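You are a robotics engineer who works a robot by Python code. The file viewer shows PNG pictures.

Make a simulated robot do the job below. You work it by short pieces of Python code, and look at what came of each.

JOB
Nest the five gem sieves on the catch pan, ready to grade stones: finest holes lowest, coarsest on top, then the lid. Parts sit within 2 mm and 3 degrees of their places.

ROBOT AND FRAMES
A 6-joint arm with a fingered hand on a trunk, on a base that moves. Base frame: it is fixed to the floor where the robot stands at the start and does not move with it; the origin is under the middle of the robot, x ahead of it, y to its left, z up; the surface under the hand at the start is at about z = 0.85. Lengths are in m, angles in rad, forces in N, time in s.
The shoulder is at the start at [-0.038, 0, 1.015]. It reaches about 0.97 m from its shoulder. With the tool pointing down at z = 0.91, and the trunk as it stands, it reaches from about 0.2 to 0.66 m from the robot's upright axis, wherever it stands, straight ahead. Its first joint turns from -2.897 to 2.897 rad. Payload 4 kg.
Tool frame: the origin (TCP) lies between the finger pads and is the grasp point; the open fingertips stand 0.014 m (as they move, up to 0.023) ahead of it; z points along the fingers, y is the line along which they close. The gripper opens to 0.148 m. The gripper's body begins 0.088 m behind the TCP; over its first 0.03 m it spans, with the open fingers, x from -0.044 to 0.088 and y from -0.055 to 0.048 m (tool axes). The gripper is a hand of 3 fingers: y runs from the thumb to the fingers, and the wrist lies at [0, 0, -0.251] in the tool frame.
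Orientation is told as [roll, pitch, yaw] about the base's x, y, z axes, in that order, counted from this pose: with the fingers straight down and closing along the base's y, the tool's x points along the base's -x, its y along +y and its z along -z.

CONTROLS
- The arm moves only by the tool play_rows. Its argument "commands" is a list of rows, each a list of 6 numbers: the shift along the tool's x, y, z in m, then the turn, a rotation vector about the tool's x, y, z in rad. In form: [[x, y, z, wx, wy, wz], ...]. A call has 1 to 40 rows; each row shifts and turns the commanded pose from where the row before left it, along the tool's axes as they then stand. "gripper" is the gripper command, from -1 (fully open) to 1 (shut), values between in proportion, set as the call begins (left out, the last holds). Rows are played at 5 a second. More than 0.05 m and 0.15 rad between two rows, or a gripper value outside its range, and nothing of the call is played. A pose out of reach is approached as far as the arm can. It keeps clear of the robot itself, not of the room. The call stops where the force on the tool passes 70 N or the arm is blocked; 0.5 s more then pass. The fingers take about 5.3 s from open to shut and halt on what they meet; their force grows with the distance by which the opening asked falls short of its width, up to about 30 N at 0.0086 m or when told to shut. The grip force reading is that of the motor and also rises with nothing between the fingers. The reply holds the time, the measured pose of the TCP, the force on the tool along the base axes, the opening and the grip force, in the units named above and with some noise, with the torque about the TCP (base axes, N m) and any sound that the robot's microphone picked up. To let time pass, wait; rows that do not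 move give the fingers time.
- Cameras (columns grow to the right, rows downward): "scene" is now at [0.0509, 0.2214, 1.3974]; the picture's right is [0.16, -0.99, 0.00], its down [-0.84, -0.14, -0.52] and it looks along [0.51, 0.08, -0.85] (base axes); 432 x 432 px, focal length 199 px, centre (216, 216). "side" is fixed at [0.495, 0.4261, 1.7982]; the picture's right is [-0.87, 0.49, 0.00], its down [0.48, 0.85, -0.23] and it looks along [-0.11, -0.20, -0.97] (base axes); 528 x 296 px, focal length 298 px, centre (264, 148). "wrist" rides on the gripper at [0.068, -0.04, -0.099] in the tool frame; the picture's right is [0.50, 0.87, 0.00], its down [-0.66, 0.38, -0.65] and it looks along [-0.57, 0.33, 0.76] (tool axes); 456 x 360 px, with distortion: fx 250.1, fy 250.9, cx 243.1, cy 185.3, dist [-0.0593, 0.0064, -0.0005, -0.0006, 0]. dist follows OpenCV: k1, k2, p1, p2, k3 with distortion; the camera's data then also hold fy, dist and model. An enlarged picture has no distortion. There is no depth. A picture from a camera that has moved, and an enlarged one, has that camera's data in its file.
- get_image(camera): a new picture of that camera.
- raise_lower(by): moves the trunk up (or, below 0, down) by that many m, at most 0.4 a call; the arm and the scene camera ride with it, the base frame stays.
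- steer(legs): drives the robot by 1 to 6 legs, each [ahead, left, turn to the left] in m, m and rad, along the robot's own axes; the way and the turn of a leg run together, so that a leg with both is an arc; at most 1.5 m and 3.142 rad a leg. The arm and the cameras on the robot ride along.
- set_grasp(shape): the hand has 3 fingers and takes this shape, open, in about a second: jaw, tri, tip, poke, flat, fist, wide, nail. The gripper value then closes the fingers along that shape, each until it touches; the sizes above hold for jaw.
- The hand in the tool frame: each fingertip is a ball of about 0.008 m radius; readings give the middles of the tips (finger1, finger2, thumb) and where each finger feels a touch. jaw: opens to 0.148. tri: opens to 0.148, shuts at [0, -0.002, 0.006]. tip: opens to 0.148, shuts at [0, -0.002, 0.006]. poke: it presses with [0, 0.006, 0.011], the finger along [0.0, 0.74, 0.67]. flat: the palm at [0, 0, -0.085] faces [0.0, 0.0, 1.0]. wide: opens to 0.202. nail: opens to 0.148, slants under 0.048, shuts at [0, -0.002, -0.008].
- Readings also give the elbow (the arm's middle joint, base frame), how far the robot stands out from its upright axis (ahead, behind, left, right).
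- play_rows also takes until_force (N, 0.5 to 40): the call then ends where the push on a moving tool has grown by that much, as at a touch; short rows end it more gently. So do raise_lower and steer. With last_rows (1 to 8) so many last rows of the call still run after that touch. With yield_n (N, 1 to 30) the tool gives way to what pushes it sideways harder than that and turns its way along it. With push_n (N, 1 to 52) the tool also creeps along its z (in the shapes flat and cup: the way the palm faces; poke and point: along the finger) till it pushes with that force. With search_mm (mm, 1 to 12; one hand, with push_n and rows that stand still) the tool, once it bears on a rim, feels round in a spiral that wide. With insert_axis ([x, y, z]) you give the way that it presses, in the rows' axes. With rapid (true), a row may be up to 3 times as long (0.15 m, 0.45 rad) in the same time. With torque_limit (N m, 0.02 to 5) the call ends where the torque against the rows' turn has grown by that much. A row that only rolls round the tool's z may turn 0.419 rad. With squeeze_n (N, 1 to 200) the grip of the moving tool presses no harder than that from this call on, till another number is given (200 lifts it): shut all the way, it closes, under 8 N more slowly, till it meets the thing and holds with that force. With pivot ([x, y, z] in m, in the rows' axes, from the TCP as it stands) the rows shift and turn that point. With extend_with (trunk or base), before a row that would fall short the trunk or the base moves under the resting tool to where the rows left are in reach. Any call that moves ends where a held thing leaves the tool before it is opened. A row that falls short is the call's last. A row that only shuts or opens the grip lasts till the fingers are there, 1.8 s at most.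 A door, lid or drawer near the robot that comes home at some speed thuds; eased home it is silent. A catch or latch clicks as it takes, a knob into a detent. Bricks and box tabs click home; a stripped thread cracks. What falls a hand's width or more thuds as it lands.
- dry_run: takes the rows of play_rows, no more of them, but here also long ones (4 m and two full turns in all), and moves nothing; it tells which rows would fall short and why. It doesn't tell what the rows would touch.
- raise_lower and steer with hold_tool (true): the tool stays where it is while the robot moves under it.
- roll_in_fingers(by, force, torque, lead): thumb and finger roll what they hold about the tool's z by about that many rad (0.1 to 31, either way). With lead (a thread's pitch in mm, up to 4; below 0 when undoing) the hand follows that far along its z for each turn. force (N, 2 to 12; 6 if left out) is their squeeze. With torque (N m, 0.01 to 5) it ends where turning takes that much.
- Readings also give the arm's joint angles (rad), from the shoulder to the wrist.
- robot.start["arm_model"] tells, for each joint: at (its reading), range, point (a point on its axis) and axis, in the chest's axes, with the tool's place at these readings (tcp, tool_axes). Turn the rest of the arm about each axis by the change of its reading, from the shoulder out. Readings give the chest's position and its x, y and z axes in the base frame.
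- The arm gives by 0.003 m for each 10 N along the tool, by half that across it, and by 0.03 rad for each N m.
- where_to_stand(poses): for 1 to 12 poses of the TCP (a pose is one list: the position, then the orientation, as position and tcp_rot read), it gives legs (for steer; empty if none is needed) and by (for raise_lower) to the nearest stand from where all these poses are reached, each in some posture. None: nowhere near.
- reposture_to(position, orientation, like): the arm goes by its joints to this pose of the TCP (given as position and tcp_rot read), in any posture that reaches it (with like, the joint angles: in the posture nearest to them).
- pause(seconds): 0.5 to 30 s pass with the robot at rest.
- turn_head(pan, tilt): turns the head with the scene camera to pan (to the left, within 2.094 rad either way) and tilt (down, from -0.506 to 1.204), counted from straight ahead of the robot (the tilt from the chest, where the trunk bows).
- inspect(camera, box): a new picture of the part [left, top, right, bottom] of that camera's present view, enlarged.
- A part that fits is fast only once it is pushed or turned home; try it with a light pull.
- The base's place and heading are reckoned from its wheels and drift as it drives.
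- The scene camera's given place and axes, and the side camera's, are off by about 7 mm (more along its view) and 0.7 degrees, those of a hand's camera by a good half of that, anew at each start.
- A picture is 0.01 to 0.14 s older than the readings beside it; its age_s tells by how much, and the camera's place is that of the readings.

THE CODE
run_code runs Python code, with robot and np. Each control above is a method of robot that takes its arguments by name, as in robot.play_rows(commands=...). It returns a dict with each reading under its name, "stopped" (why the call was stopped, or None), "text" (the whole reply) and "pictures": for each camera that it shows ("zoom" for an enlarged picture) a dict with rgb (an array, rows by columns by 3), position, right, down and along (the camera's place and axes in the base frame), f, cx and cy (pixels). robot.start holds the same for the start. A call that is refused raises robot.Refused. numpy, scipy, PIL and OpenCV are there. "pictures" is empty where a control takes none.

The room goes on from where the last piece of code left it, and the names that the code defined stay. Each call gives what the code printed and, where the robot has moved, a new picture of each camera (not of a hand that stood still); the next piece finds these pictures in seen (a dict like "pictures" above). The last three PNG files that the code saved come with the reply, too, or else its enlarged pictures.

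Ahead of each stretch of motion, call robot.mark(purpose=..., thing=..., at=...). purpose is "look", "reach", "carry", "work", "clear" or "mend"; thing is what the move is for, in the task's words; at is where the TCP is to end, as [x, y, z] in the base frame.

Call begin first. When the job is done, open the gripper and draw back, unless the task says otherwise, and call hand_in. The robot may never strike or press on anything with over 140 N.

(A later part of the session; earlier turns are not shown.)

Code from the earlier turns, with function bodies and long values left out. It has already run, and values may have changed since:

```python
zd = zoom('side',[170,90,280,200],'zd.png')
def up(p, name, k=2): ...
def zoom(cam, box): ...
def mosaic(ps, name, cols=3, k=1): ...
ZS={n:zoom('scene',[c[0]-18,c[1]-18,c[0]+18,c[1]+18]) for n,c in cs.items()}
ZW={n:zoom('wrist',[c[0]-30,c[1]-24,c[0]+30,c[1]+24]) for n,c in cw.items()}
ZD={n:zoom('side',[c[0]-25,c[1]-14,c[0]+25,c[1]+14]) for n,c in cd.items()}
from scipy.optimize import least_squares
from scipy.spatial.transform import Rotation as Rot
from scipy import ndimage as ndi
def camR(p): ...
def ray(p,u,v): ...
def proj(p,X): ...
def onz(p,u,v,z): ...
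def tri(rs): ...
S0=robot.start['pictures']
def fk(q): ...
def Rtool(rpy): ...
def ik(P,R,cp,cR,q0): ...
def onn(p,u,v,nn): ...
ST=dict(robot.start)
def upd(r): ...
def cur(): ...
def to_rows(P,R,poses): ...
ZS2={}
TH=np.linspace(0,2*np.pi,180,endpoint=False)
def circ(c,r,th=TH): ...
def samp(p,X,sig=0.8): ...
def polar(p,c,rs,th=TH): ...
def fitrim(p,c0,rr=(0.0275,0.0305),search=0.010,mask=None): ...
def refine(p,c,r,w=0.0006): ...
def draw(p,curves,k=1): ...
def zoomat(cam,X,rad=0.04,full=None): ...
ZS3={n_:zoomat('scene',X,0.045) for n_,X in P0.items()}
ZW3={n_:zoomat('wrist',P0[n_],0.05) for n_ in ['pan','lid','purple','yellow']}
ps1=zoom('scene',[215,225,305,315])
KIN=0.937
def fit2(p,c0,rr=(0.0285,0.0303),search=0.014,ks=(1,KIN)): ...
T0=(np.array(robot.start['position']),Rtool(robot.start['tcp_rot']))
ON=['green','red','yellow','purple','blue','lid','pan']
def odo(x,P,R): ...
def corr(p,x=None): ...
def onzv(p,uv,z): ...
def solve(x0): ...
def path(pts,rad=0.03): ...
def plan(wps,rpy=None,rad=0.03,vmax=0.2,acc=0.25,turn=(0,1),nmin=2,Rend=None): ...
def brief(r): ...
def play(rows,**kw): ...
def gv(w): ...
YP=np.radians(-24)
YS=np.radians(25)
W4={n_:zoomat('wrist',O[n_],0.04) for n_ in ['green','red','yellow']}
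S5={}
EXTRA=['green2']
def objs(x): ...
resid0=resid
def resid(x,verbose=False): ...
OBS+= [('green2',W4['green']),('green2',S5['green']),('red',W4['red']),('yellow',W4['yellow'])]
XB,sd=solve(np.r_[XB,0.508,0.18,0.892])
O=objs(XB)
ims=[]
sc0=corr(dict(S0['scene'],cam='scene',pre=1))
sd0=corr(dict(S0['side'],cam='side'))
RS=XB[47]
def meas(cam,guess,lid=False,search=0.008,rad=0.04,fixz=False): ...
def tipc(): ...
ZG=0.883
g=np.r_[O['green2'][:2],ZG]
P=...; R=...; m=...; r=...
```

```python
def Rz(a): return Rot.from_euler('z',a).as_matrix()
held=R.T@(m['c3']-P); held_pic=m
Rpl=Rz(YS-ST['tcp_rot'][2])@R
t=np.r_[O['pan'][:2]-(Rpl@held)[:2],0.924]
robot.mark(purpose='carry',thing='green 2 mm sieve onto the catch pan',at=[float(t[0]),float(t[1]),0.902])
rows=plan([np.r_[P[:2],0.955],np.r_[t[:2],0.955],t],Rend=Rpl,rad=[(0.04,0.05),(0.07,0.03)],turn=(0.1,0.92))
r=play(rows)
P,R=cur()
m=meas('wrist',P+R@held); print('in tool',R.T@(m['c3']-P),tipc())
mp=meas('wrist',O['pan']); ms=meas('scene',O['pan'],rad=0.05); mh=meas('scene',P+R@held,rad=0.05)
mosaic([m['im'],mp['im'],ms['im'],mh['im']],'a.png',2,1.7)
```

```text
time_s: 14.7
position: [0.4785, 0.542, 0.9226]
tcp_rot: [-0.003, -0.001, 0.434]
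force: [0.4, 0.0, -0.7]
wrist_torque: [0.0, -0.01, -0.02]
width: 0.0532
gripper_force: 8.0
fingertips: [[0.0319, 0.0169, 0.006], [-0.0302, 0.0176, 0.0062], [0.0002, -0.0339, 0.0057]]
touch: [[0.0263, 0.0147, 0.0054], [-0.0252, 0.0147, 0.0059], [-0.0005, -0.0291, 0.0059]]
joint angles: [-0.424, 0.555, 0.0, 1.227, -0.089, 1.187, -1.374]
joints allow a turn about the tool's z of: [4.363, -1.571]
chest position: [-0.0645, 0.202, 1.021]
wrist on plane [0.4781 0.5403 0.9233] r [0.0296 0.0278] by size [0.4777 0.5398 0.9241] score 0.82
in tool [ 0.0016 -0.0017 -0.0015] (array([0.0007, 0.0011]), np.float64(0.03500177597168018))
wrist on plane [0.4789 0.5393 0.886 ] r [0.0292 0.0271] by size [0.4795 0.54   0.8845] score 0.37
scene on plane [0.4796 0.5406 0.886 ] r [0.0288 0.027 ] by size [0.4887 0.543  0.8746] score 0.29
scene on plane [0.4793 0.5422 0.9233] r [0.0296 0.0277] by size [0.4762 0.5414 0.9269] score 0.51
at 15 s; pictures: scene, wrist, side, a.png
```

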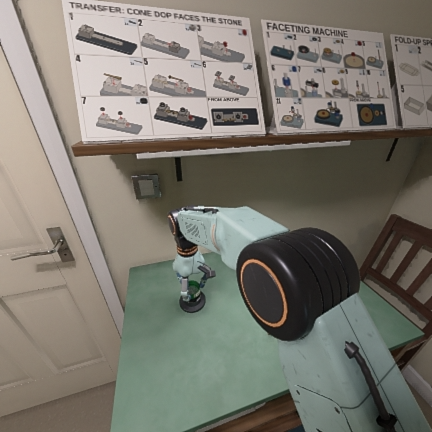

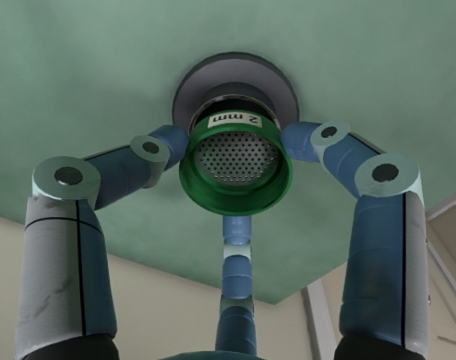

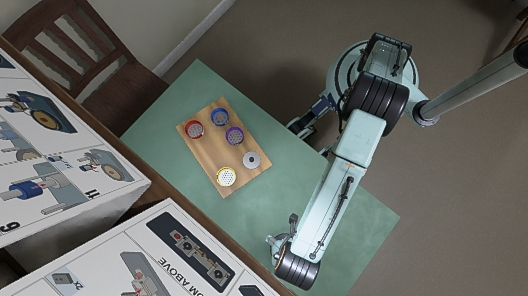

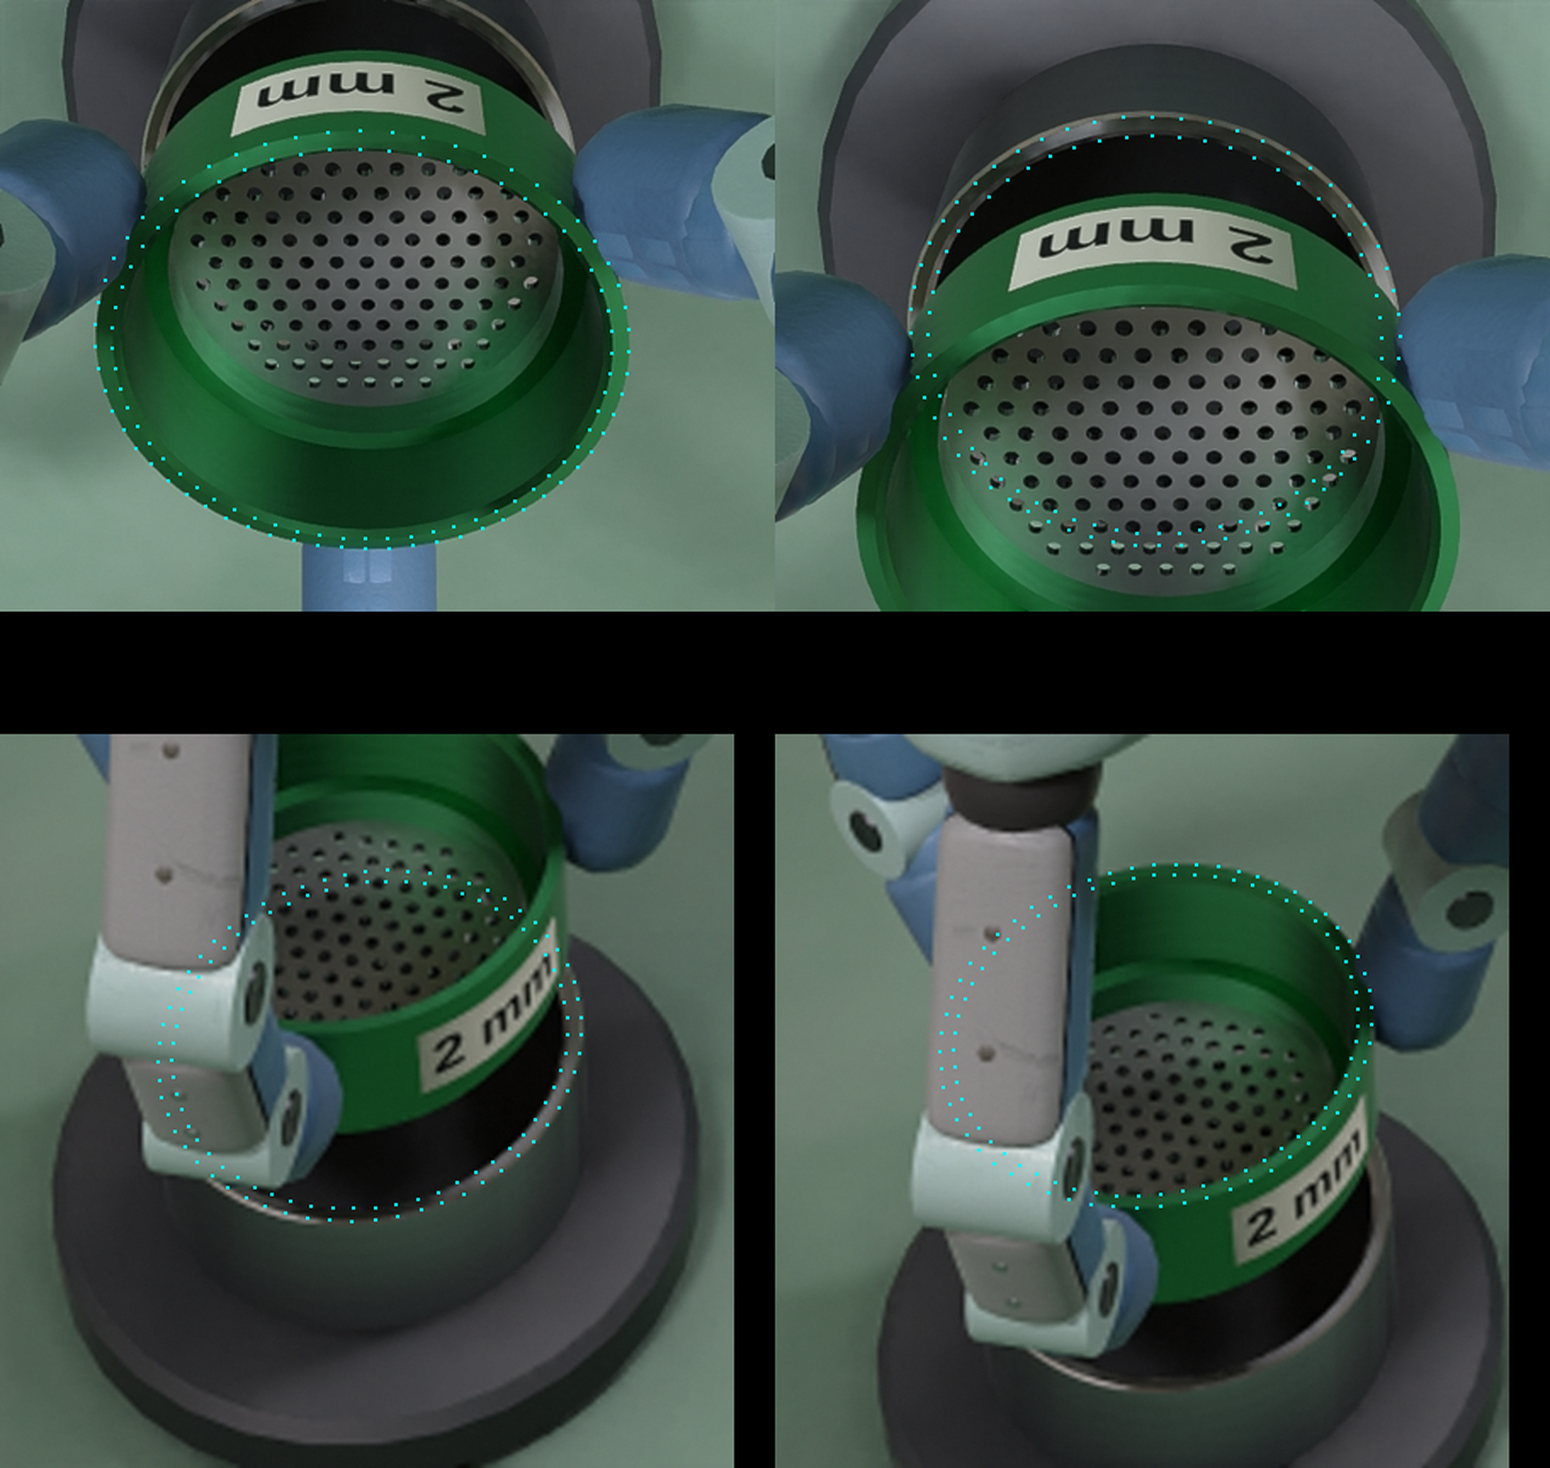

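```python
for p in (dict(ZW['green'],tcp=T0),ZW3['pan'],W4['green'],held_pic,m,mp):
    P_,R_=p['tcp']; print(R_.T@(p['position']-P_), Rot.from_matrix(R_.T@camR(p)).as_rotvec(), p['f'],p['cx'],p['cy'])
for p in (held_pic,m):
    q=p['q']; print('in cam',(p['c3']-q['position'])@camR(q))
cp=np.array(ST['chest position']); cR=np.array(ST['chest axes']).T
for qj,pos in (([0.25, 0.421, 0.0, 1.578, 0.059, 0.962, -1.255],[0.5121, 0.1776, 0.8827]),(ST['joint angles'],ST['position'])):
    a,b=fk(qj); print(cp+cR@a-pos)
```

```text
[ 0.0682 -0.0401 -0.1002] [-0.6473 -0.3732  0.9985] 1870.9 435.3 316.9
[ 0.0669 -0.0404 -0.0985] [-0.6443 -0.3695  1.003 ] 2067.7 201.6 228.4
[ 0.0688 -0.0392 -0.1004] [-0.6468 -0.3716  1.0015] 575.5 222.3 409.4
[ 0.0684 -0.039  -0.0986] [-0.6456 -0.3743  0.999 ] 661.8 251.5 241.2
[ 0.069  -0.0422 -0.0994] [-0.6442 -0.3729  1.0006] 684.8 233.7 237.1
[ 0.069  -0.0422 -0.0994] [-0.6442 -0.3729  1.0006] 775.1 248.3 348.6
in cam [-0.0036 -0.0035  0.1297]
in cam [-0.0038 -0.0035  0.1295]
[-0.0006 -0.0001 -0.0006]
[-0.0005 -0.0014  0.    ]
at 15 s; pictures: none, as the robot has not moved
```

```python
def lower(dxy,dzs,**kw):
    P,R=cur(); poses=[]; z=0
    for i,dz in enumerate(dzs):
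        z+=dz; u=min((i+1)/2,1); poses.append((P+np.r_[np.array(dxy)*u,-z],R))
    return play(to_rows(P,R,poses),**kw)
hc=(m['c3']-m['q']['position'])@camR(m['q'])
def heldguess():
    f=corr(dict(robot.get_image(camera='wrist')['pictures']['wrist'],cam='wrist')); return f['position']+camR(f)@hc
r=lower([0.0008,-0.0012],[0.004,0.004,0.003,0.002]+[0.0015]*8,until_force=3)
m=meas('wrist',heldguess()); print('in cam',(m['c3']-m['q']['position'])@camR(m['q']))
mh=meas('scene',m['c3'],rad=0.05)
mosaic([zoomat('wrist',O['pan'],0.05),mh['im']],'a.png',2,1.7)
```

```text
time_s: 17.0
position: [0.4784, 0.5407, 0.9067]
tcp_rot: [-0.003, -0.001, 0.434]
force: [-0.5, 0.1, -0.2]
wrist_torque: [0.01, -0.02, 0.03]
width: 0.0533
gripper_force: 8.5
fingertips: [[0.0319, 0.0169, 0.006], [-0.0302, 0.0176, 0.0062], [0.0002, -0.0339, 0.0057]]
touch: [[0.0258, 0.0149, 0.0062], [-0.0247, 0.0153, 0.0051], [0.0002, -0.0295, 0.0056]]
joint angles: [-0.417, 0.571, 0.0, 1.246, -0.089, 1.152, -1.377]
joints allow a turn about the tool's z of: [4.363, -1.571]
chest position: [-0.0645, 0.202, 1.021]
stopped in row 9: the force on the tool changed by as much as was asked; the commanded pose now lies on the row's line, as far along as the tool got
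wrist on plane [0.4785 0.5401 0.908 ] r [0.0294 0.0275] by size [0.4785 0.5401 0.9079] score 0.80
in cam [-0.0035 -0.0035  0.1295]
scene on plane [0.4801 0.541  0.9079] r [0.0296 0.0277] by size [0.4777 0.5404 0.9108] score 0.49
at 17 s; pictures: scene, wrist, side, a.png
```

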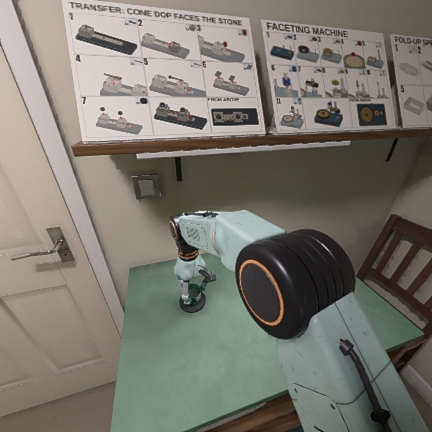

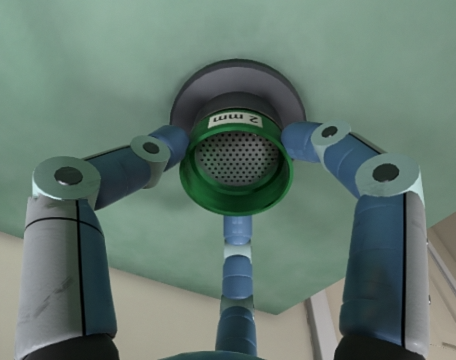

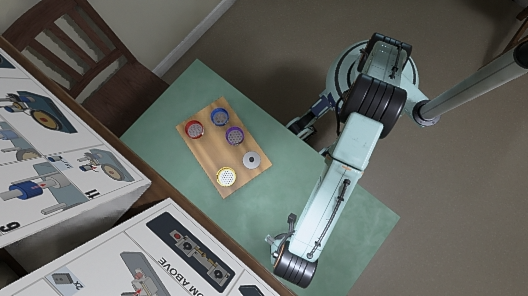

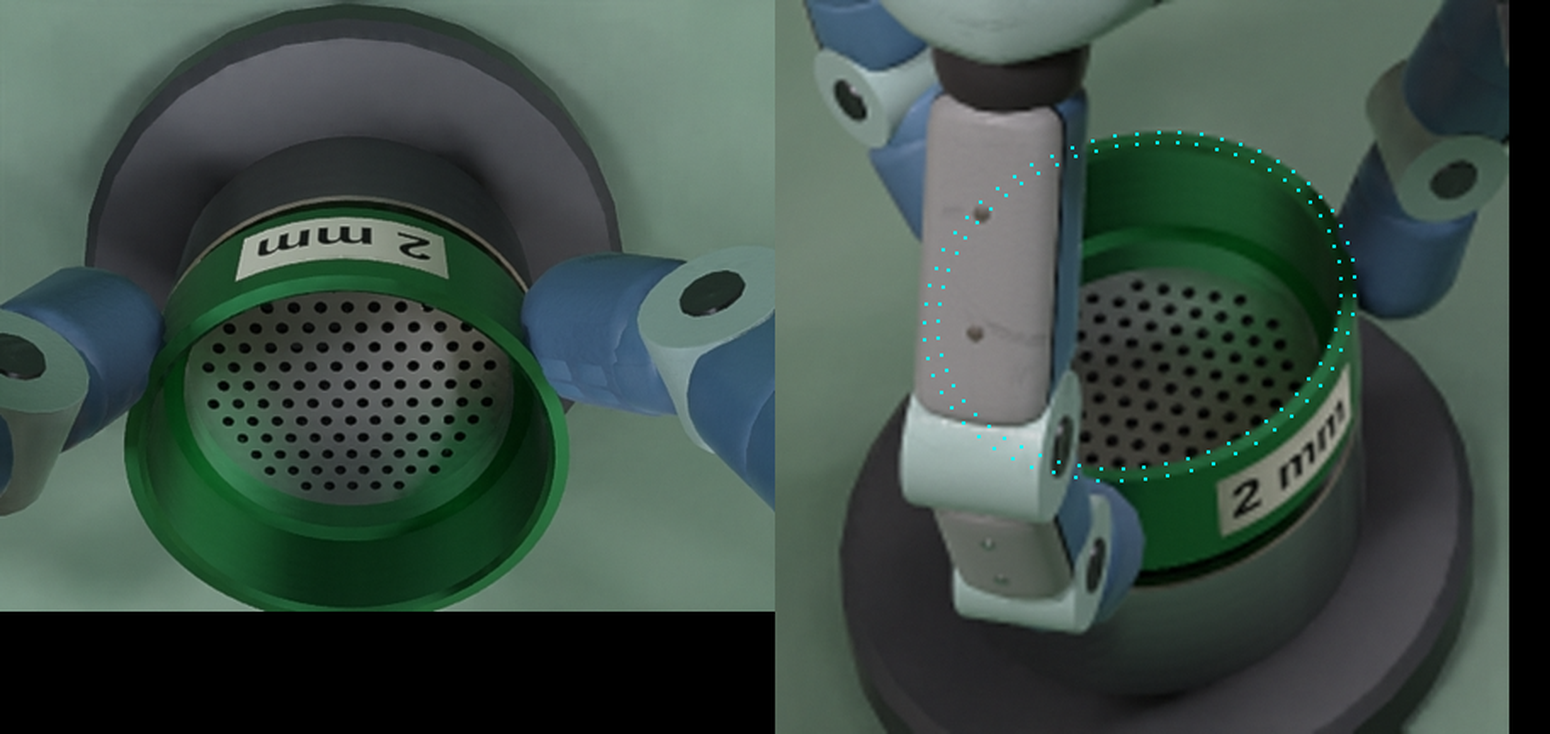

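```python
def zoompt(cam,X,rad):
    full=corr(dict(robot.get_image(camera=cam)['pictures'][cam],cam=cam)); c=proj(full,X)[0]; h=rad*full['f']/((X-full['position'])@full['along'])
    k=full['rgb'].shape[0]/full['rgb'].shape[1]
    p=zoom(cam,[float(v) for v in (c[0]-h,c[1]-h*k,c[0]+h,c[1]+h*k)]); p['cam']=cam; return corr(p)
def unwrap(q,c,r,z0,z1,span=85,sig=0.8):
    d=q['position']-c; a0=np.arctan2(d[1],d[0]); th=a0+np.radians(np.linspace(-span,span,850)); zs=np.arange(z1,z0,-0.0001)
    X=np.stack([c[0]+r*np.cos(th)[None]+0*zs[:,None],c[1]+r*np.sin(th)[None]+0*zs[:,None],zs[:,None]+0*th[None]],-1)
    I=np.nan_to_num(samp(q,X)); I=(255*(I/255)**0.6).astype(np.uint8)
    for k in range(0,len(zs),10): I[k,::(10 if k%50==0 else 50)]=(255,0,0)
    return I
qw=zoompt('wrist',O['pan']+[-0.005,-0.008,0],0.036); qs=zoompt('scene',O['pan'],0.036)
c=np.array([0.4785,0.5401,0.9]); c2=np.array([0.4801,0.541,0.9])
mosaic([unwrap(qw,c,RS,0.875,0.912),unwrap(qs,c2,0.0296,0.875,0.912)],'a.png',1,1.6)
mosaic([qw,qs],'b.png',2,2)
```

```text
at 17 s; pictures: a.png, b.png
```

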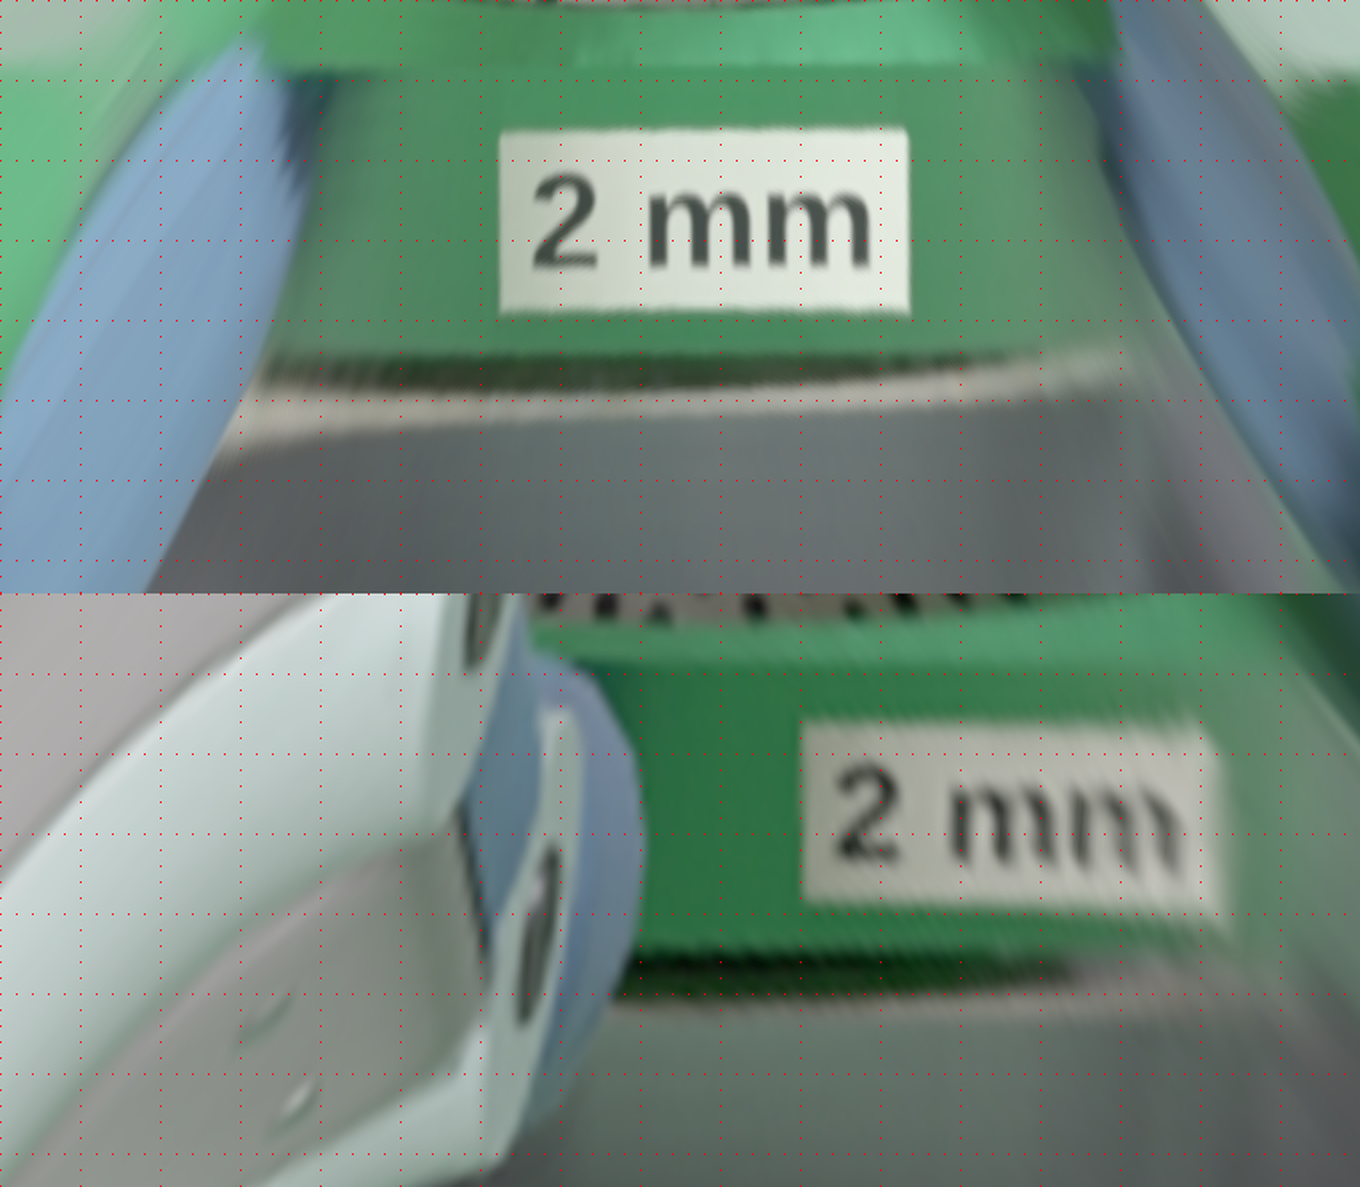

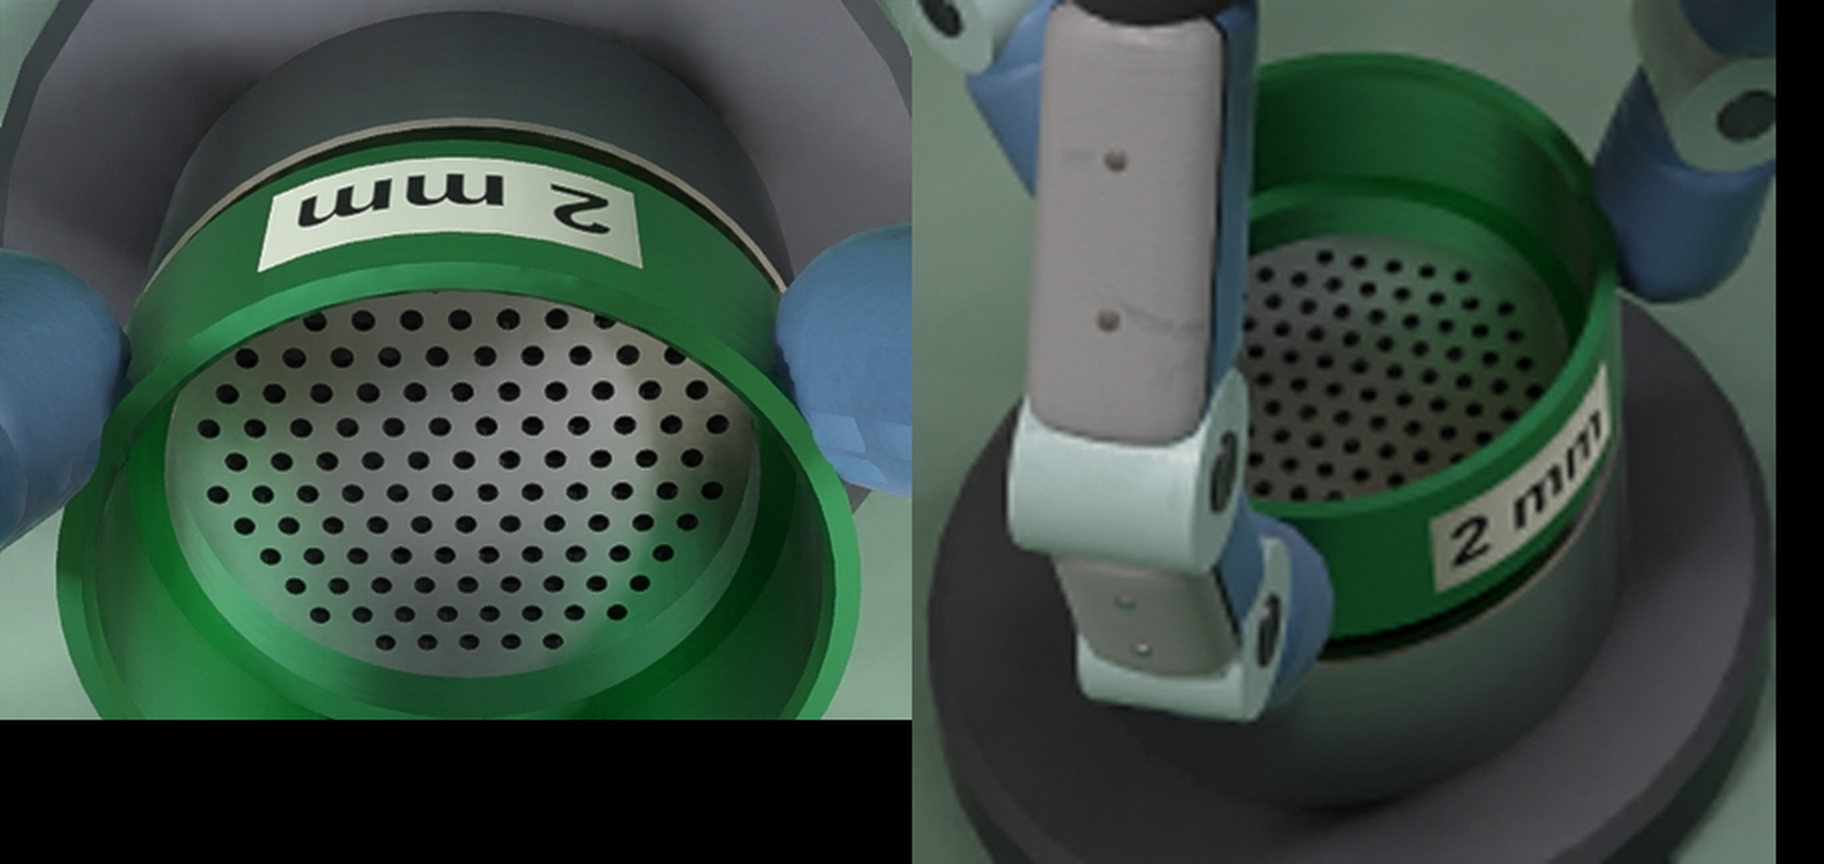

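```python
robot.mark(purpose='work',thing='press the green 2 mm sieve home on the catch pan',at=[0.4781,0.5409,0.903])
r=lower([-0.0003,0.0002],[0]*6,push_n=5)
def check(zlo=None,name='a.png'):
    m=meas('wrist',heldguess()); print('in cam',(m['c3']-m['q']['position'])@camR(m['q']))
    c=m['c3']; d=m['q']['position']-c; d[2]=0
    qw=zoompt('wrist',c+d*0.1-[0,0,0.02],0.036); qs=zoompt('scene',c-[0,0,0.02],0.038)
    U=unwrap(qw,c,RS,c[2]-0.035,c[2]+0.005)
    top=np.zeros((432,888,3),np.uint8); top[:360,:456]=qw['rgb']; top[:,456:]=qs['rgb']
    mosaic([top,U],name,1,1.5); return m
m=check()
```

```text
time_s: 18.4
position: [0.4791, 0.5395, 0.9026]
tcp_rot: [-0.003, -0.001, 0.434]
force: [0.5, 0.1, 4.2]
mean force: [0.02, 0.72, 4.14]
wrist_torque: [-0.04, 0.06, -0.02]
width: 0.0535
gripper_force: 8.1
fingertips: [[0.0314, 0.018, 0.006], [-0.0302, 0.0176, 0.0062], [0.0002, -0.0339, 0.0057]]
touch: [[0.0252, 0.0148, 0.0055], [-0.0246, 0.0149, 0.0058], [0.0, -0.0289, 0.0067]]
joint angles: [-0.417, 0.576, 0.0, 1.251, -0.089, 1.141, -1.377]
joints allow a turn about the tool's z of: [4.363, -1.571]
chest position: [-0.0647, 0.2019, 1.021]
wrist on plane [0.4786 0.54   0.904 ] r [0.0296 0.0277] by size [0.4783 0.5396 0.9047] score 0.80
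in cam [-0.0035 -0.0032  0.129 ]
at 18 s; pictures: scene, wrist, side, a.png
```

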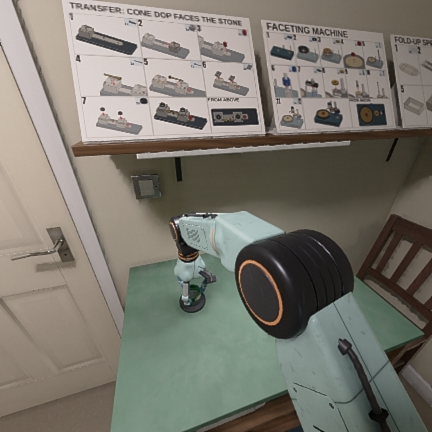

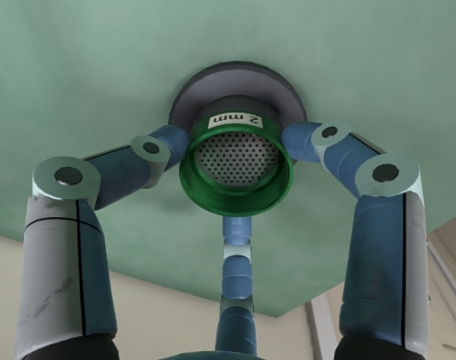

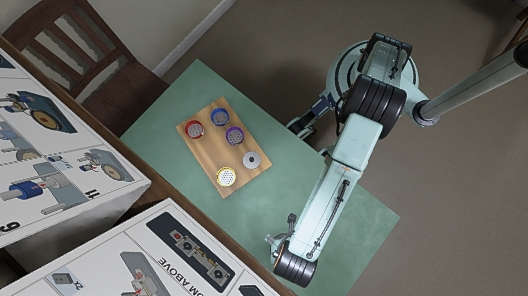

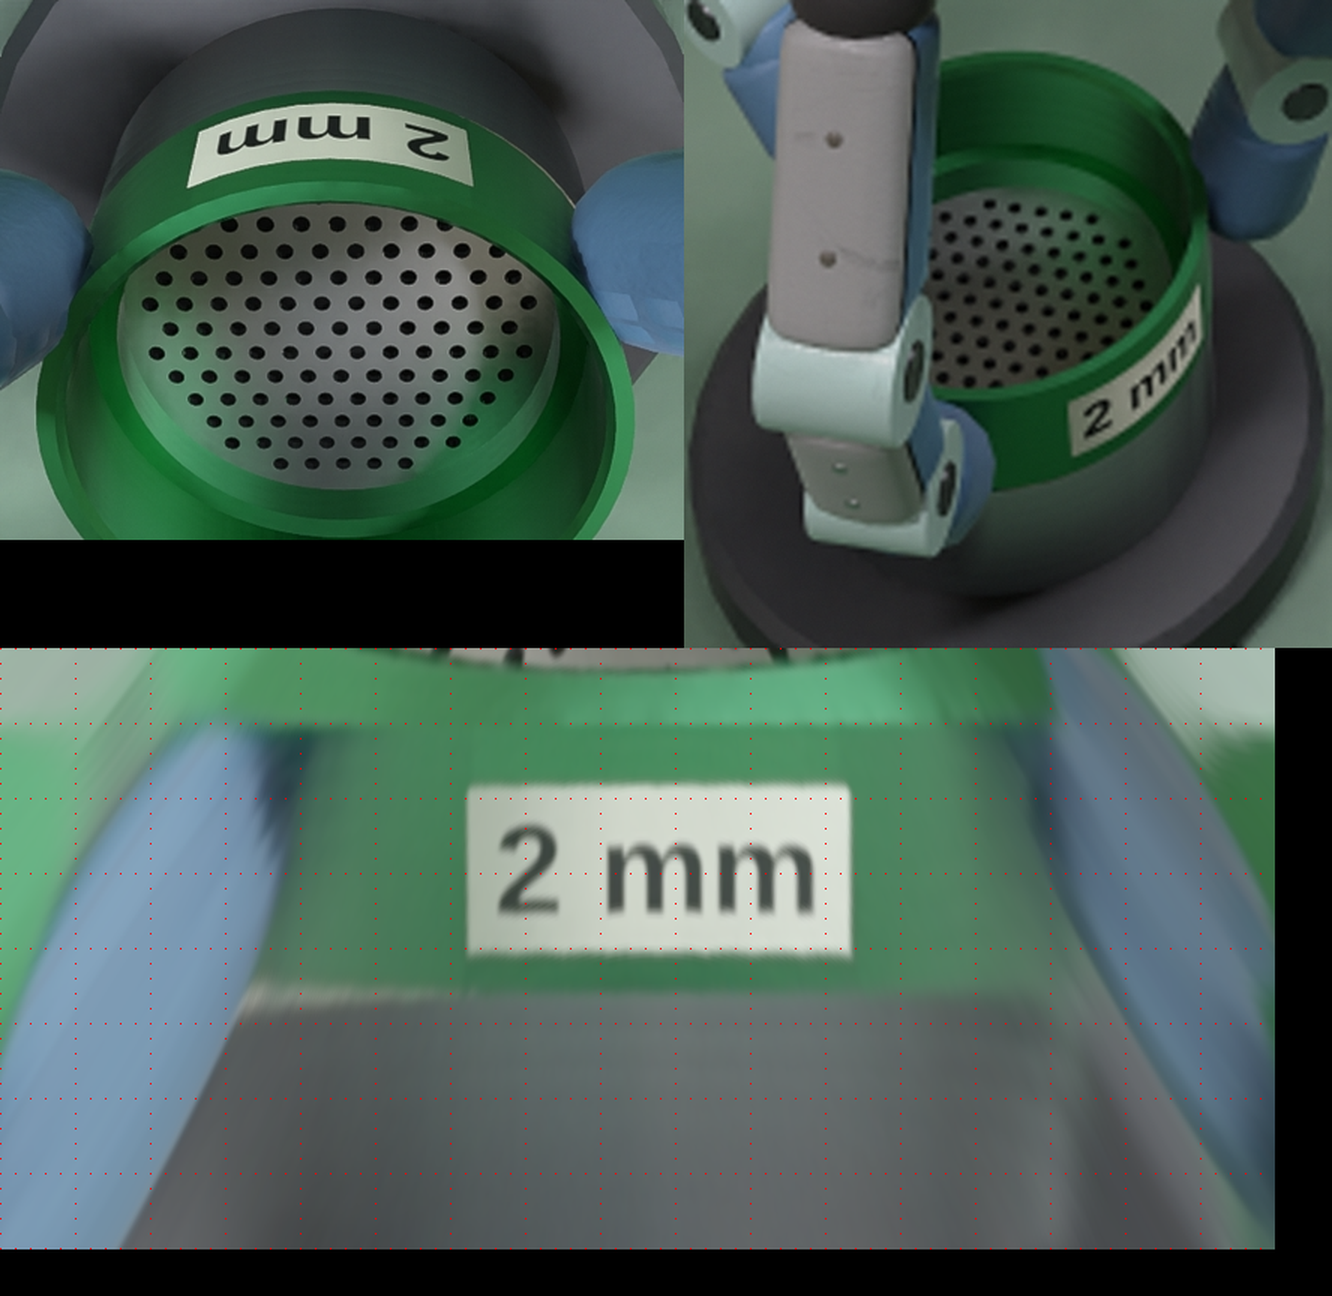

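```python
SEAT={'green':(cur(),m['c3'].copy())}
def release_and_reach(done,nxt_name,nxt,yaw,ztrav,zh=0.92,w=0.078):
    P,R=cur()
    robot.mark(purpose='clear',thing=done,at=[float(P[0]),float(P[1]),float(ztrav)])
    r=play([[0]*6],gripper=gv(0.078))
    assert ST['width']>0.068
    P,R=cur(); t=np.r_[nxt[:2],zh]
    robot.mark(purpose='reach',thing=nxt_name,at=[float(t[0]),float(t[1]),ZG])
    rows=plan([np.r_[P[:2],ztrav],np.r_[t[:2],max(zh+0.035,ztrav-0.03)],t],[0,0,yaw],rad=[(ztrav-P[2]-0.012,0.05),(0.08,0.05)],turn=(0.1,0.92))
    return play(rows,gripper=gv(w))
r=release_and_reach('green 2 mm sieve','red 3.2 mm sieve',O['red'],YP,0.955)
m=meas('wrist',O['red'],search=0.012); md=meas('side',SEAT['green'][1],rad=0.05); ms=meas('scene',SEAT['green'][1],rad=0.05)
print('hand axis',heldguess())
mosaic([m['im'],md['im'],ms['im']],'a.png',3,1.2)
```

```text
time_s: 20.0
position: [0.4791, 0.5394, 0.9025]
tcp_rot: [-0.003, -0.001, 0.434]
force: [-0.6, 0.0, -0.7]
mean force: [0.08, 0.29, 0.54]
wrist_torque: [-0.04, 0.02, -0.01]
width: 0.077
gripper_force: 0.1
fingertips: [[0.0403, 0.0227, 0.0063], [-0.0398, 0.0243, 0.0053], [0.0003, -0.0472, 0.0061]]
joint angles: [-0.417, 0.574, 0.0, 1.251, -0.089, 1.141, -1.377]
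joints allow a turn about the tool's z of: [4.363, -1.571]
chest position: [-0.0645, 0.202, 1.021]
time_s: 23.7
position: [0.5491, 0.0785, 0.9201]
tcp_rot: [0.003, -0.001, -0.417]
force: [0.2, -0.2, -0.4]
wrist_torque: [0.0, 0.0, 0.01]
width: 0.0775
gripper_force: 0.0
fingertips: [[0.0403, 0.0227, 0.0063], [-0.0398, 0.0243, 0.0053], [0.0003, -0.0472, 0.0061]]
joint angles: [0.426, 0.517, 0.0, 1.306, 0.087, 1.143, -1.426]
joints allow a turn about the tool's z of: [4.363, -1.571]
chest position: [-0.0645, 0.2019, 1.021]
wrist on plane [0.5485 0.0766 0.8853] r [0.029  0.0272] by size [0.5495 0.0766 0.8835] score 0.80
side on plane [0.4787 0.5398 0.9047] r [0.0294 0.0275] by size [0.4787 0.5397 0.9052] score 0.98
scene on plane [0.4793 0.5406 0.9047] r [0.0295 0.0277] by size [0.4774 0.5401 0.9069] score 0.81
hand axis [0.5499 0.0783 0.9199]
at 24 s; pictures: scene, wrist, side, a.png
```

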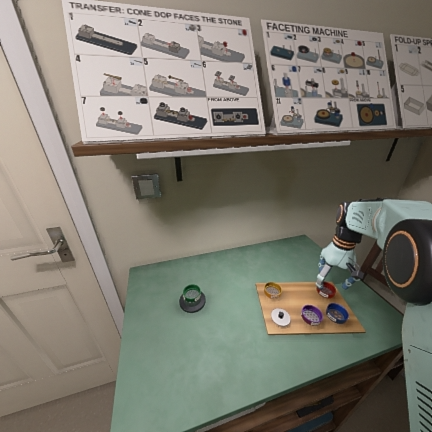

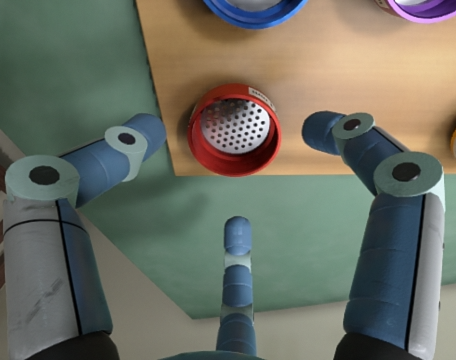

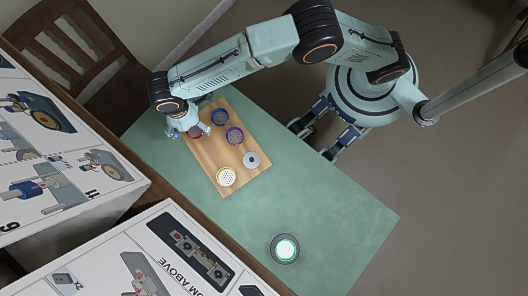

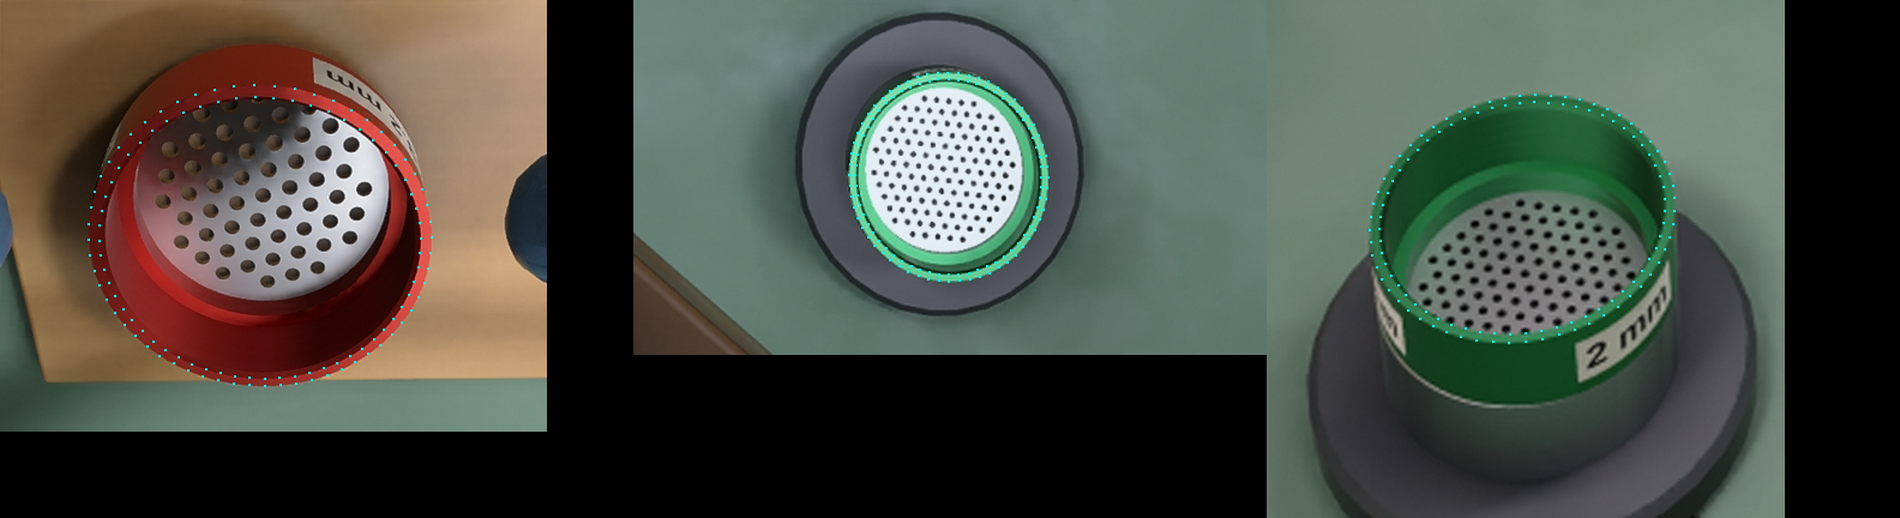

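```python
def grip(m,name):
    P,R=cur(); d=m['c3']-heldguess(); g=P+d
    robot.mark(purpose='reach',thing=name,at=g.tolist())
    r=play(plan([g+[0,0,0.022],g],rad=0.012,vmax=0.08,acc=0.15))
    m2=meas('wrist',m['c3']); e=m2['c3']-heldguess(); print('off',e)
    assert r['stopped'] is None and m2['s']>0.45 and np.linalg.norm(e)<0.004
    r=play([[0]*6],gripper=1,squeeze_n=8)
    m2=meas('wrist',heldguess()); print('off',m2['c3']-heldguess())
    assert len(r.get('touch',[]))==3 and 0.05<r['width']<0.058
    return m2
def carry(m2,name,prev,hover=0.016):
    global hc
    hc_new=(m2['c3']-m2['q']['position'])@camR(m2['q'])
    P,R=cur(); (Ps,Rs_),cs_=SEAT[prev]
    Rpl=Rz(YS-ST['tcp_rot'][2])@R
    dh=Rpl@R.T@camR(m2['q'])@(hc_new-hc); hc=hc_new
    t=Ps+[0,0,0.018]-dh
    robot.mark(purpose='carry',thing=name,at=t.tolist())
    zt=max(0.955,t[2]+hover+0.022)
    rows=plan([np.r_[P[:2],max(0.955,zt-0.03)],np.r_[t[:2],zt],t+[0,0,hover]],Rend=Rpl,rad=[(0.04,0.05),(0.07,0.022)],turn=(0.1,0.92))
    r=play(rows)
    return align(prev)
def align(prev):
    cs_=SEAT[prev][1]
    m=meas('wrist',heldguess()); print('in cam',(m['c3']-m['q']['position'])@camR(m['q']))
    mp=meas('wrist',cs_,search=0.004); mh=meas('scene',m['c3'],rad=0.05); ms=meas('scene',cs_,rad=0.05,search=0.004)
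    mosaic([m['im'],mp['im'],mh['im'],ms['im']],'a.png',4,1)
    return m,mp
m2=grip(m,'red 3.2 mm sieve')
m,mp=carry(m2,'red 3.2 mm sieve onto the green one','green')
```

```text
time_s: 25.0
position: [0.5502, 0.0772, 0.8819]
tcp_rot: [0.003, -0.003, -0.422]
force: [-0.5, -0.5, -0.6]
wrist_torque: [-0.04, 0.02, -0.01]
width: 0.0775
gripper_force: 0.1
fingertips: [[0.0403, 0.0227, 0.0063], [-0.0398, 0.0243, 0.0053], [0.0003, -0.0472, 0.0061]]
joint angles: [0.422, 0.557, 0.0, 1.347, 0.091, 1.059, -1.431]
joints allow a turn about the tool's z of: [4.363, -1.571]
chest position: [-0.0645, 0.202, 1.021]
wrist on plane [0.5482 0.0772 0.8835] r [0.0294 0.0276] by size [0.5482 0.0772 0.8835] score 0.86
off [-0.0009 -0.0002  0.0009]
time_s: 26.4
position: [0.5502, 0.0772, 0.8822]
tcp_rot: [0.001, -0.004, -0.42]
force: [-1.1, -0.1, -0.3]
mean force: [-0.09, 0.03, 0.0]
wrist_torque: [-0.03, 0.02, 0.03]
width: 0.0544
gripper_force: 7.4
fingertips: [[0.0317, 0.0178, 0.0061], [-0.0296, 0.0181, 0.0056], [0.0003, -0.035, 0.0057]]
touch: [[0.0264, 0.0146, 0.0057], [-0.025, 0.0148, 0.0057], [-0.0001, -0.0289, 0.0063]]
joint angles: [0.422, 0.557, 0.0, 1.347, 0.091, 1.059, -1.431]
joints allow a turn about the tool's z of: [4.363, -1.571]
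chest position: [-0.0645, 0.202, 1.021]
wrist on plane [0.5496 0.0777 0.8829] r [0.0297 0.0278] by size [0.5487 0.0777 0.884 ] score 0.87
off [-0.0003  0.0003  0.001 ]
time_s: 30.6
position: [0.4783, 0.5397, 0.9327]
tcp_rot: [0.002, 0.004, 0.44]
force: [0.4, -0.6, -0.5]
wrist_torque: [0.02, -0.01, 0.01]
width: 0.0536
gripper_force: 7.9
fingertips: [[0.0317, 0.0178, 0.0061], [-0.0296, 0.0181, 0.0056], [0.0005, -0.0333, 0.0066]]
touch: [[0.0265, 0.0158, 0.0065], [-0.0254, 0.0147, 0.0062], [-0.0004, -0.0292, 0.0064]]
joint angles: [-0.421, 0.545, 0.0, 1.215, -0.084, 1.211, -1.386]
joints allow a turn about the tool's z of: [4.363, -1.571]
chest position: [-0.0645, 0.202, 1.021]
wrist on plane [0.4766 0.5384 0.9347] r [0.0295 0.0276] by size [0.4764 0.5382 0.935 ] score 0.83
in cam [-0.0035 -0.0032  0.128 ]
wrist on plane [0.4784 0.539  0.9047] r [0.03  0.028] by size [0.4774 0.5378 0.907 ] score 0.26
scene on plane [0.4786 0.5406 0.935 ] r [0.0297 0.0278] by size [0.4743 0.5394 0.9398] score 0.49
scene on plane [0.4749 0.5381 0.9047] r [0.0294 0.0272] by size [0.477  0.5386 0.9021] score 0.19
at 31 s; pictures: scene, wrist, side, a.png
```

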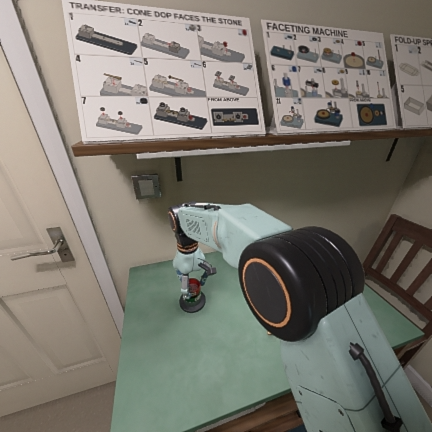

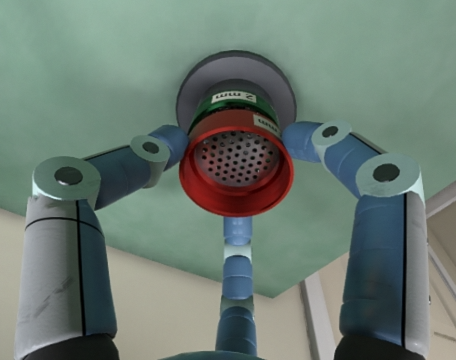

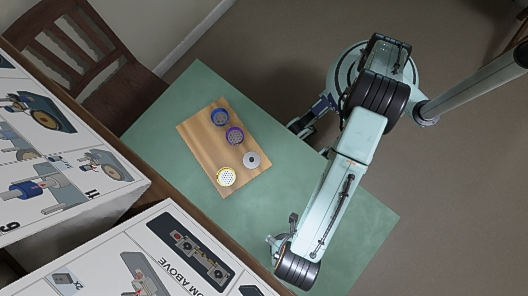

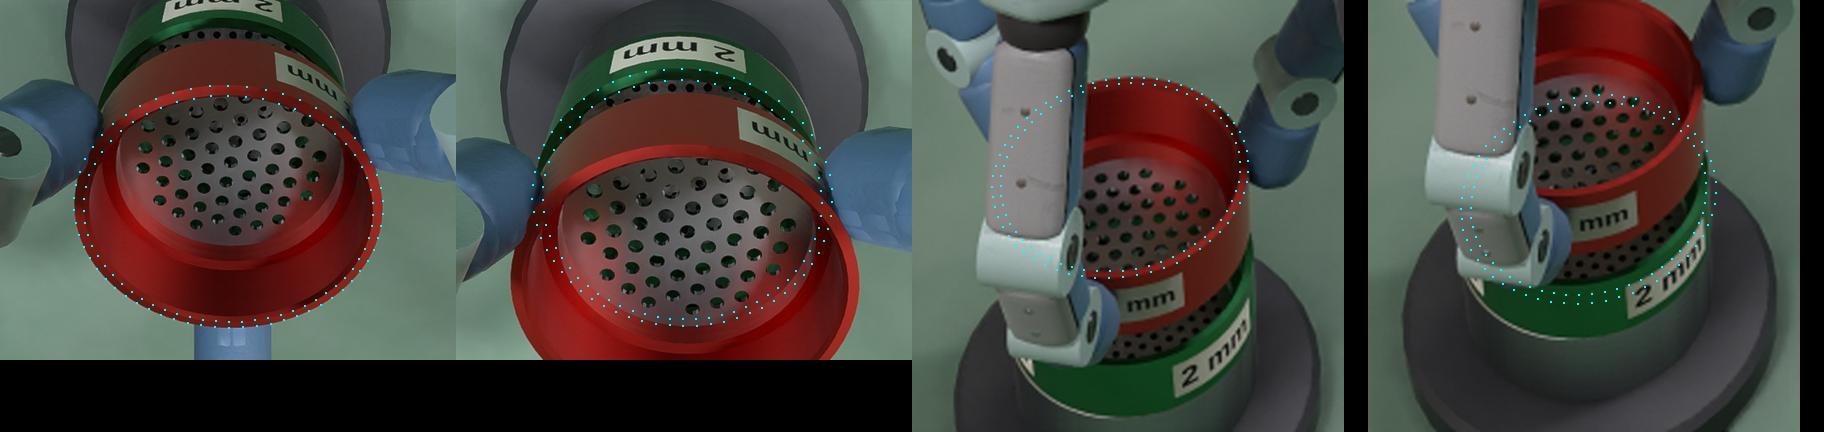

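```python
def edgepts(q,c,r,w,th):
    rs=r+np.linspace(-w,w,61); I=polar(q,c,rs,th)
    G=np.linalg.norm(np.gradient(ndi.gaussian_filter1d(np.nan_to_num(I),3,axis=1,mode='nearest'),axis=1),axis=-1)
    j=G.argmax(1); ok=(j>5)&(j<55)&(G.max(1)>0.2)&~np.isnan(I).any((1,2))
    return np.c_[c[0]+rs[j]*np.cos(th),c[1]+rs[j]*np.sin(th)][ok]
def fitarc(q,c0,rads,span=62,search=0.003):
    d=q['position']-c0; th=np.arctan2(d[1],d[0])+np.radians(np.linspace(-span,span,90)); best=(-1,None)
    for dx in np.arange(-search,search+1e-6,0.0002):
        for dy in np.arange(-search,search+1e-6,0.0002):
            c=c0+[dx,dy,0]; I=np.nan_to_num(polar(q,c,np.array([[r-0.0002,r+0.0002] for r in rads]).ravel(),th[::2]))
            s=np.sqrt(np.minimum(np.linalg.norm(I[:,::2]-I[:,1::2],axis=-1),30)).sum()
            if s>best[0]: best=(s,c)
    c=best[1]
    for it in range(3):
        PT=[edgepts(q,c,r,0.0005,th) for r in rads]
        s=least_squares(lambda x:np.concatenate([(np.hypot(*(p-x).T)-r)*1e4 for p,r in zip(PT,rads)]),c[:2],loss='cauchy',x_scale=1e-3); c=np.r_[s.x,c[2]]
    return c,(np.abs(s.fun)<1.5).sum()/90/len(rads)
ca,s=fitarc(mp['q'],SEAT['green'][1],[RS,RS*KIN]); print(ca,s, ca-m['c3'])
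ims=[draw(mp['q'],[circ(ca,RS,TH[::3]),circ(ca,RS*KIN,TH[::3])])]
qf=corr(zoomat('wrist',np.r_[O['pan'][:2],0.861],0.052))
for q in (corr(ZD['pan']),corr(ZS['pan']),qf):
    c,r_,s=fit2(q,np.r_[O['pan'][:2],0.861],rr=(0.0425,0.0452),search=0.004,ks=(1,)); print(c,r_,s); ims.append(draw(q,[circ(c,r_[0],TH[::3])]))
mosaic(ims,'a.png',2,1.5)
```

```text
[0.4784 0.5382 0.9047] 0.6055555555555555 [ 0.0019  0.     -0.0303]
[0.4786 0.5407 0.861 ] [0.0429] 0.9388888888888889
[0.4808 0.5417 0.861 ] [0.0449] 0.65
[0.4794 0.5398 0.861 ] [0.0432] 0.5777777777777777
at 31 s; pictures: a.png
```

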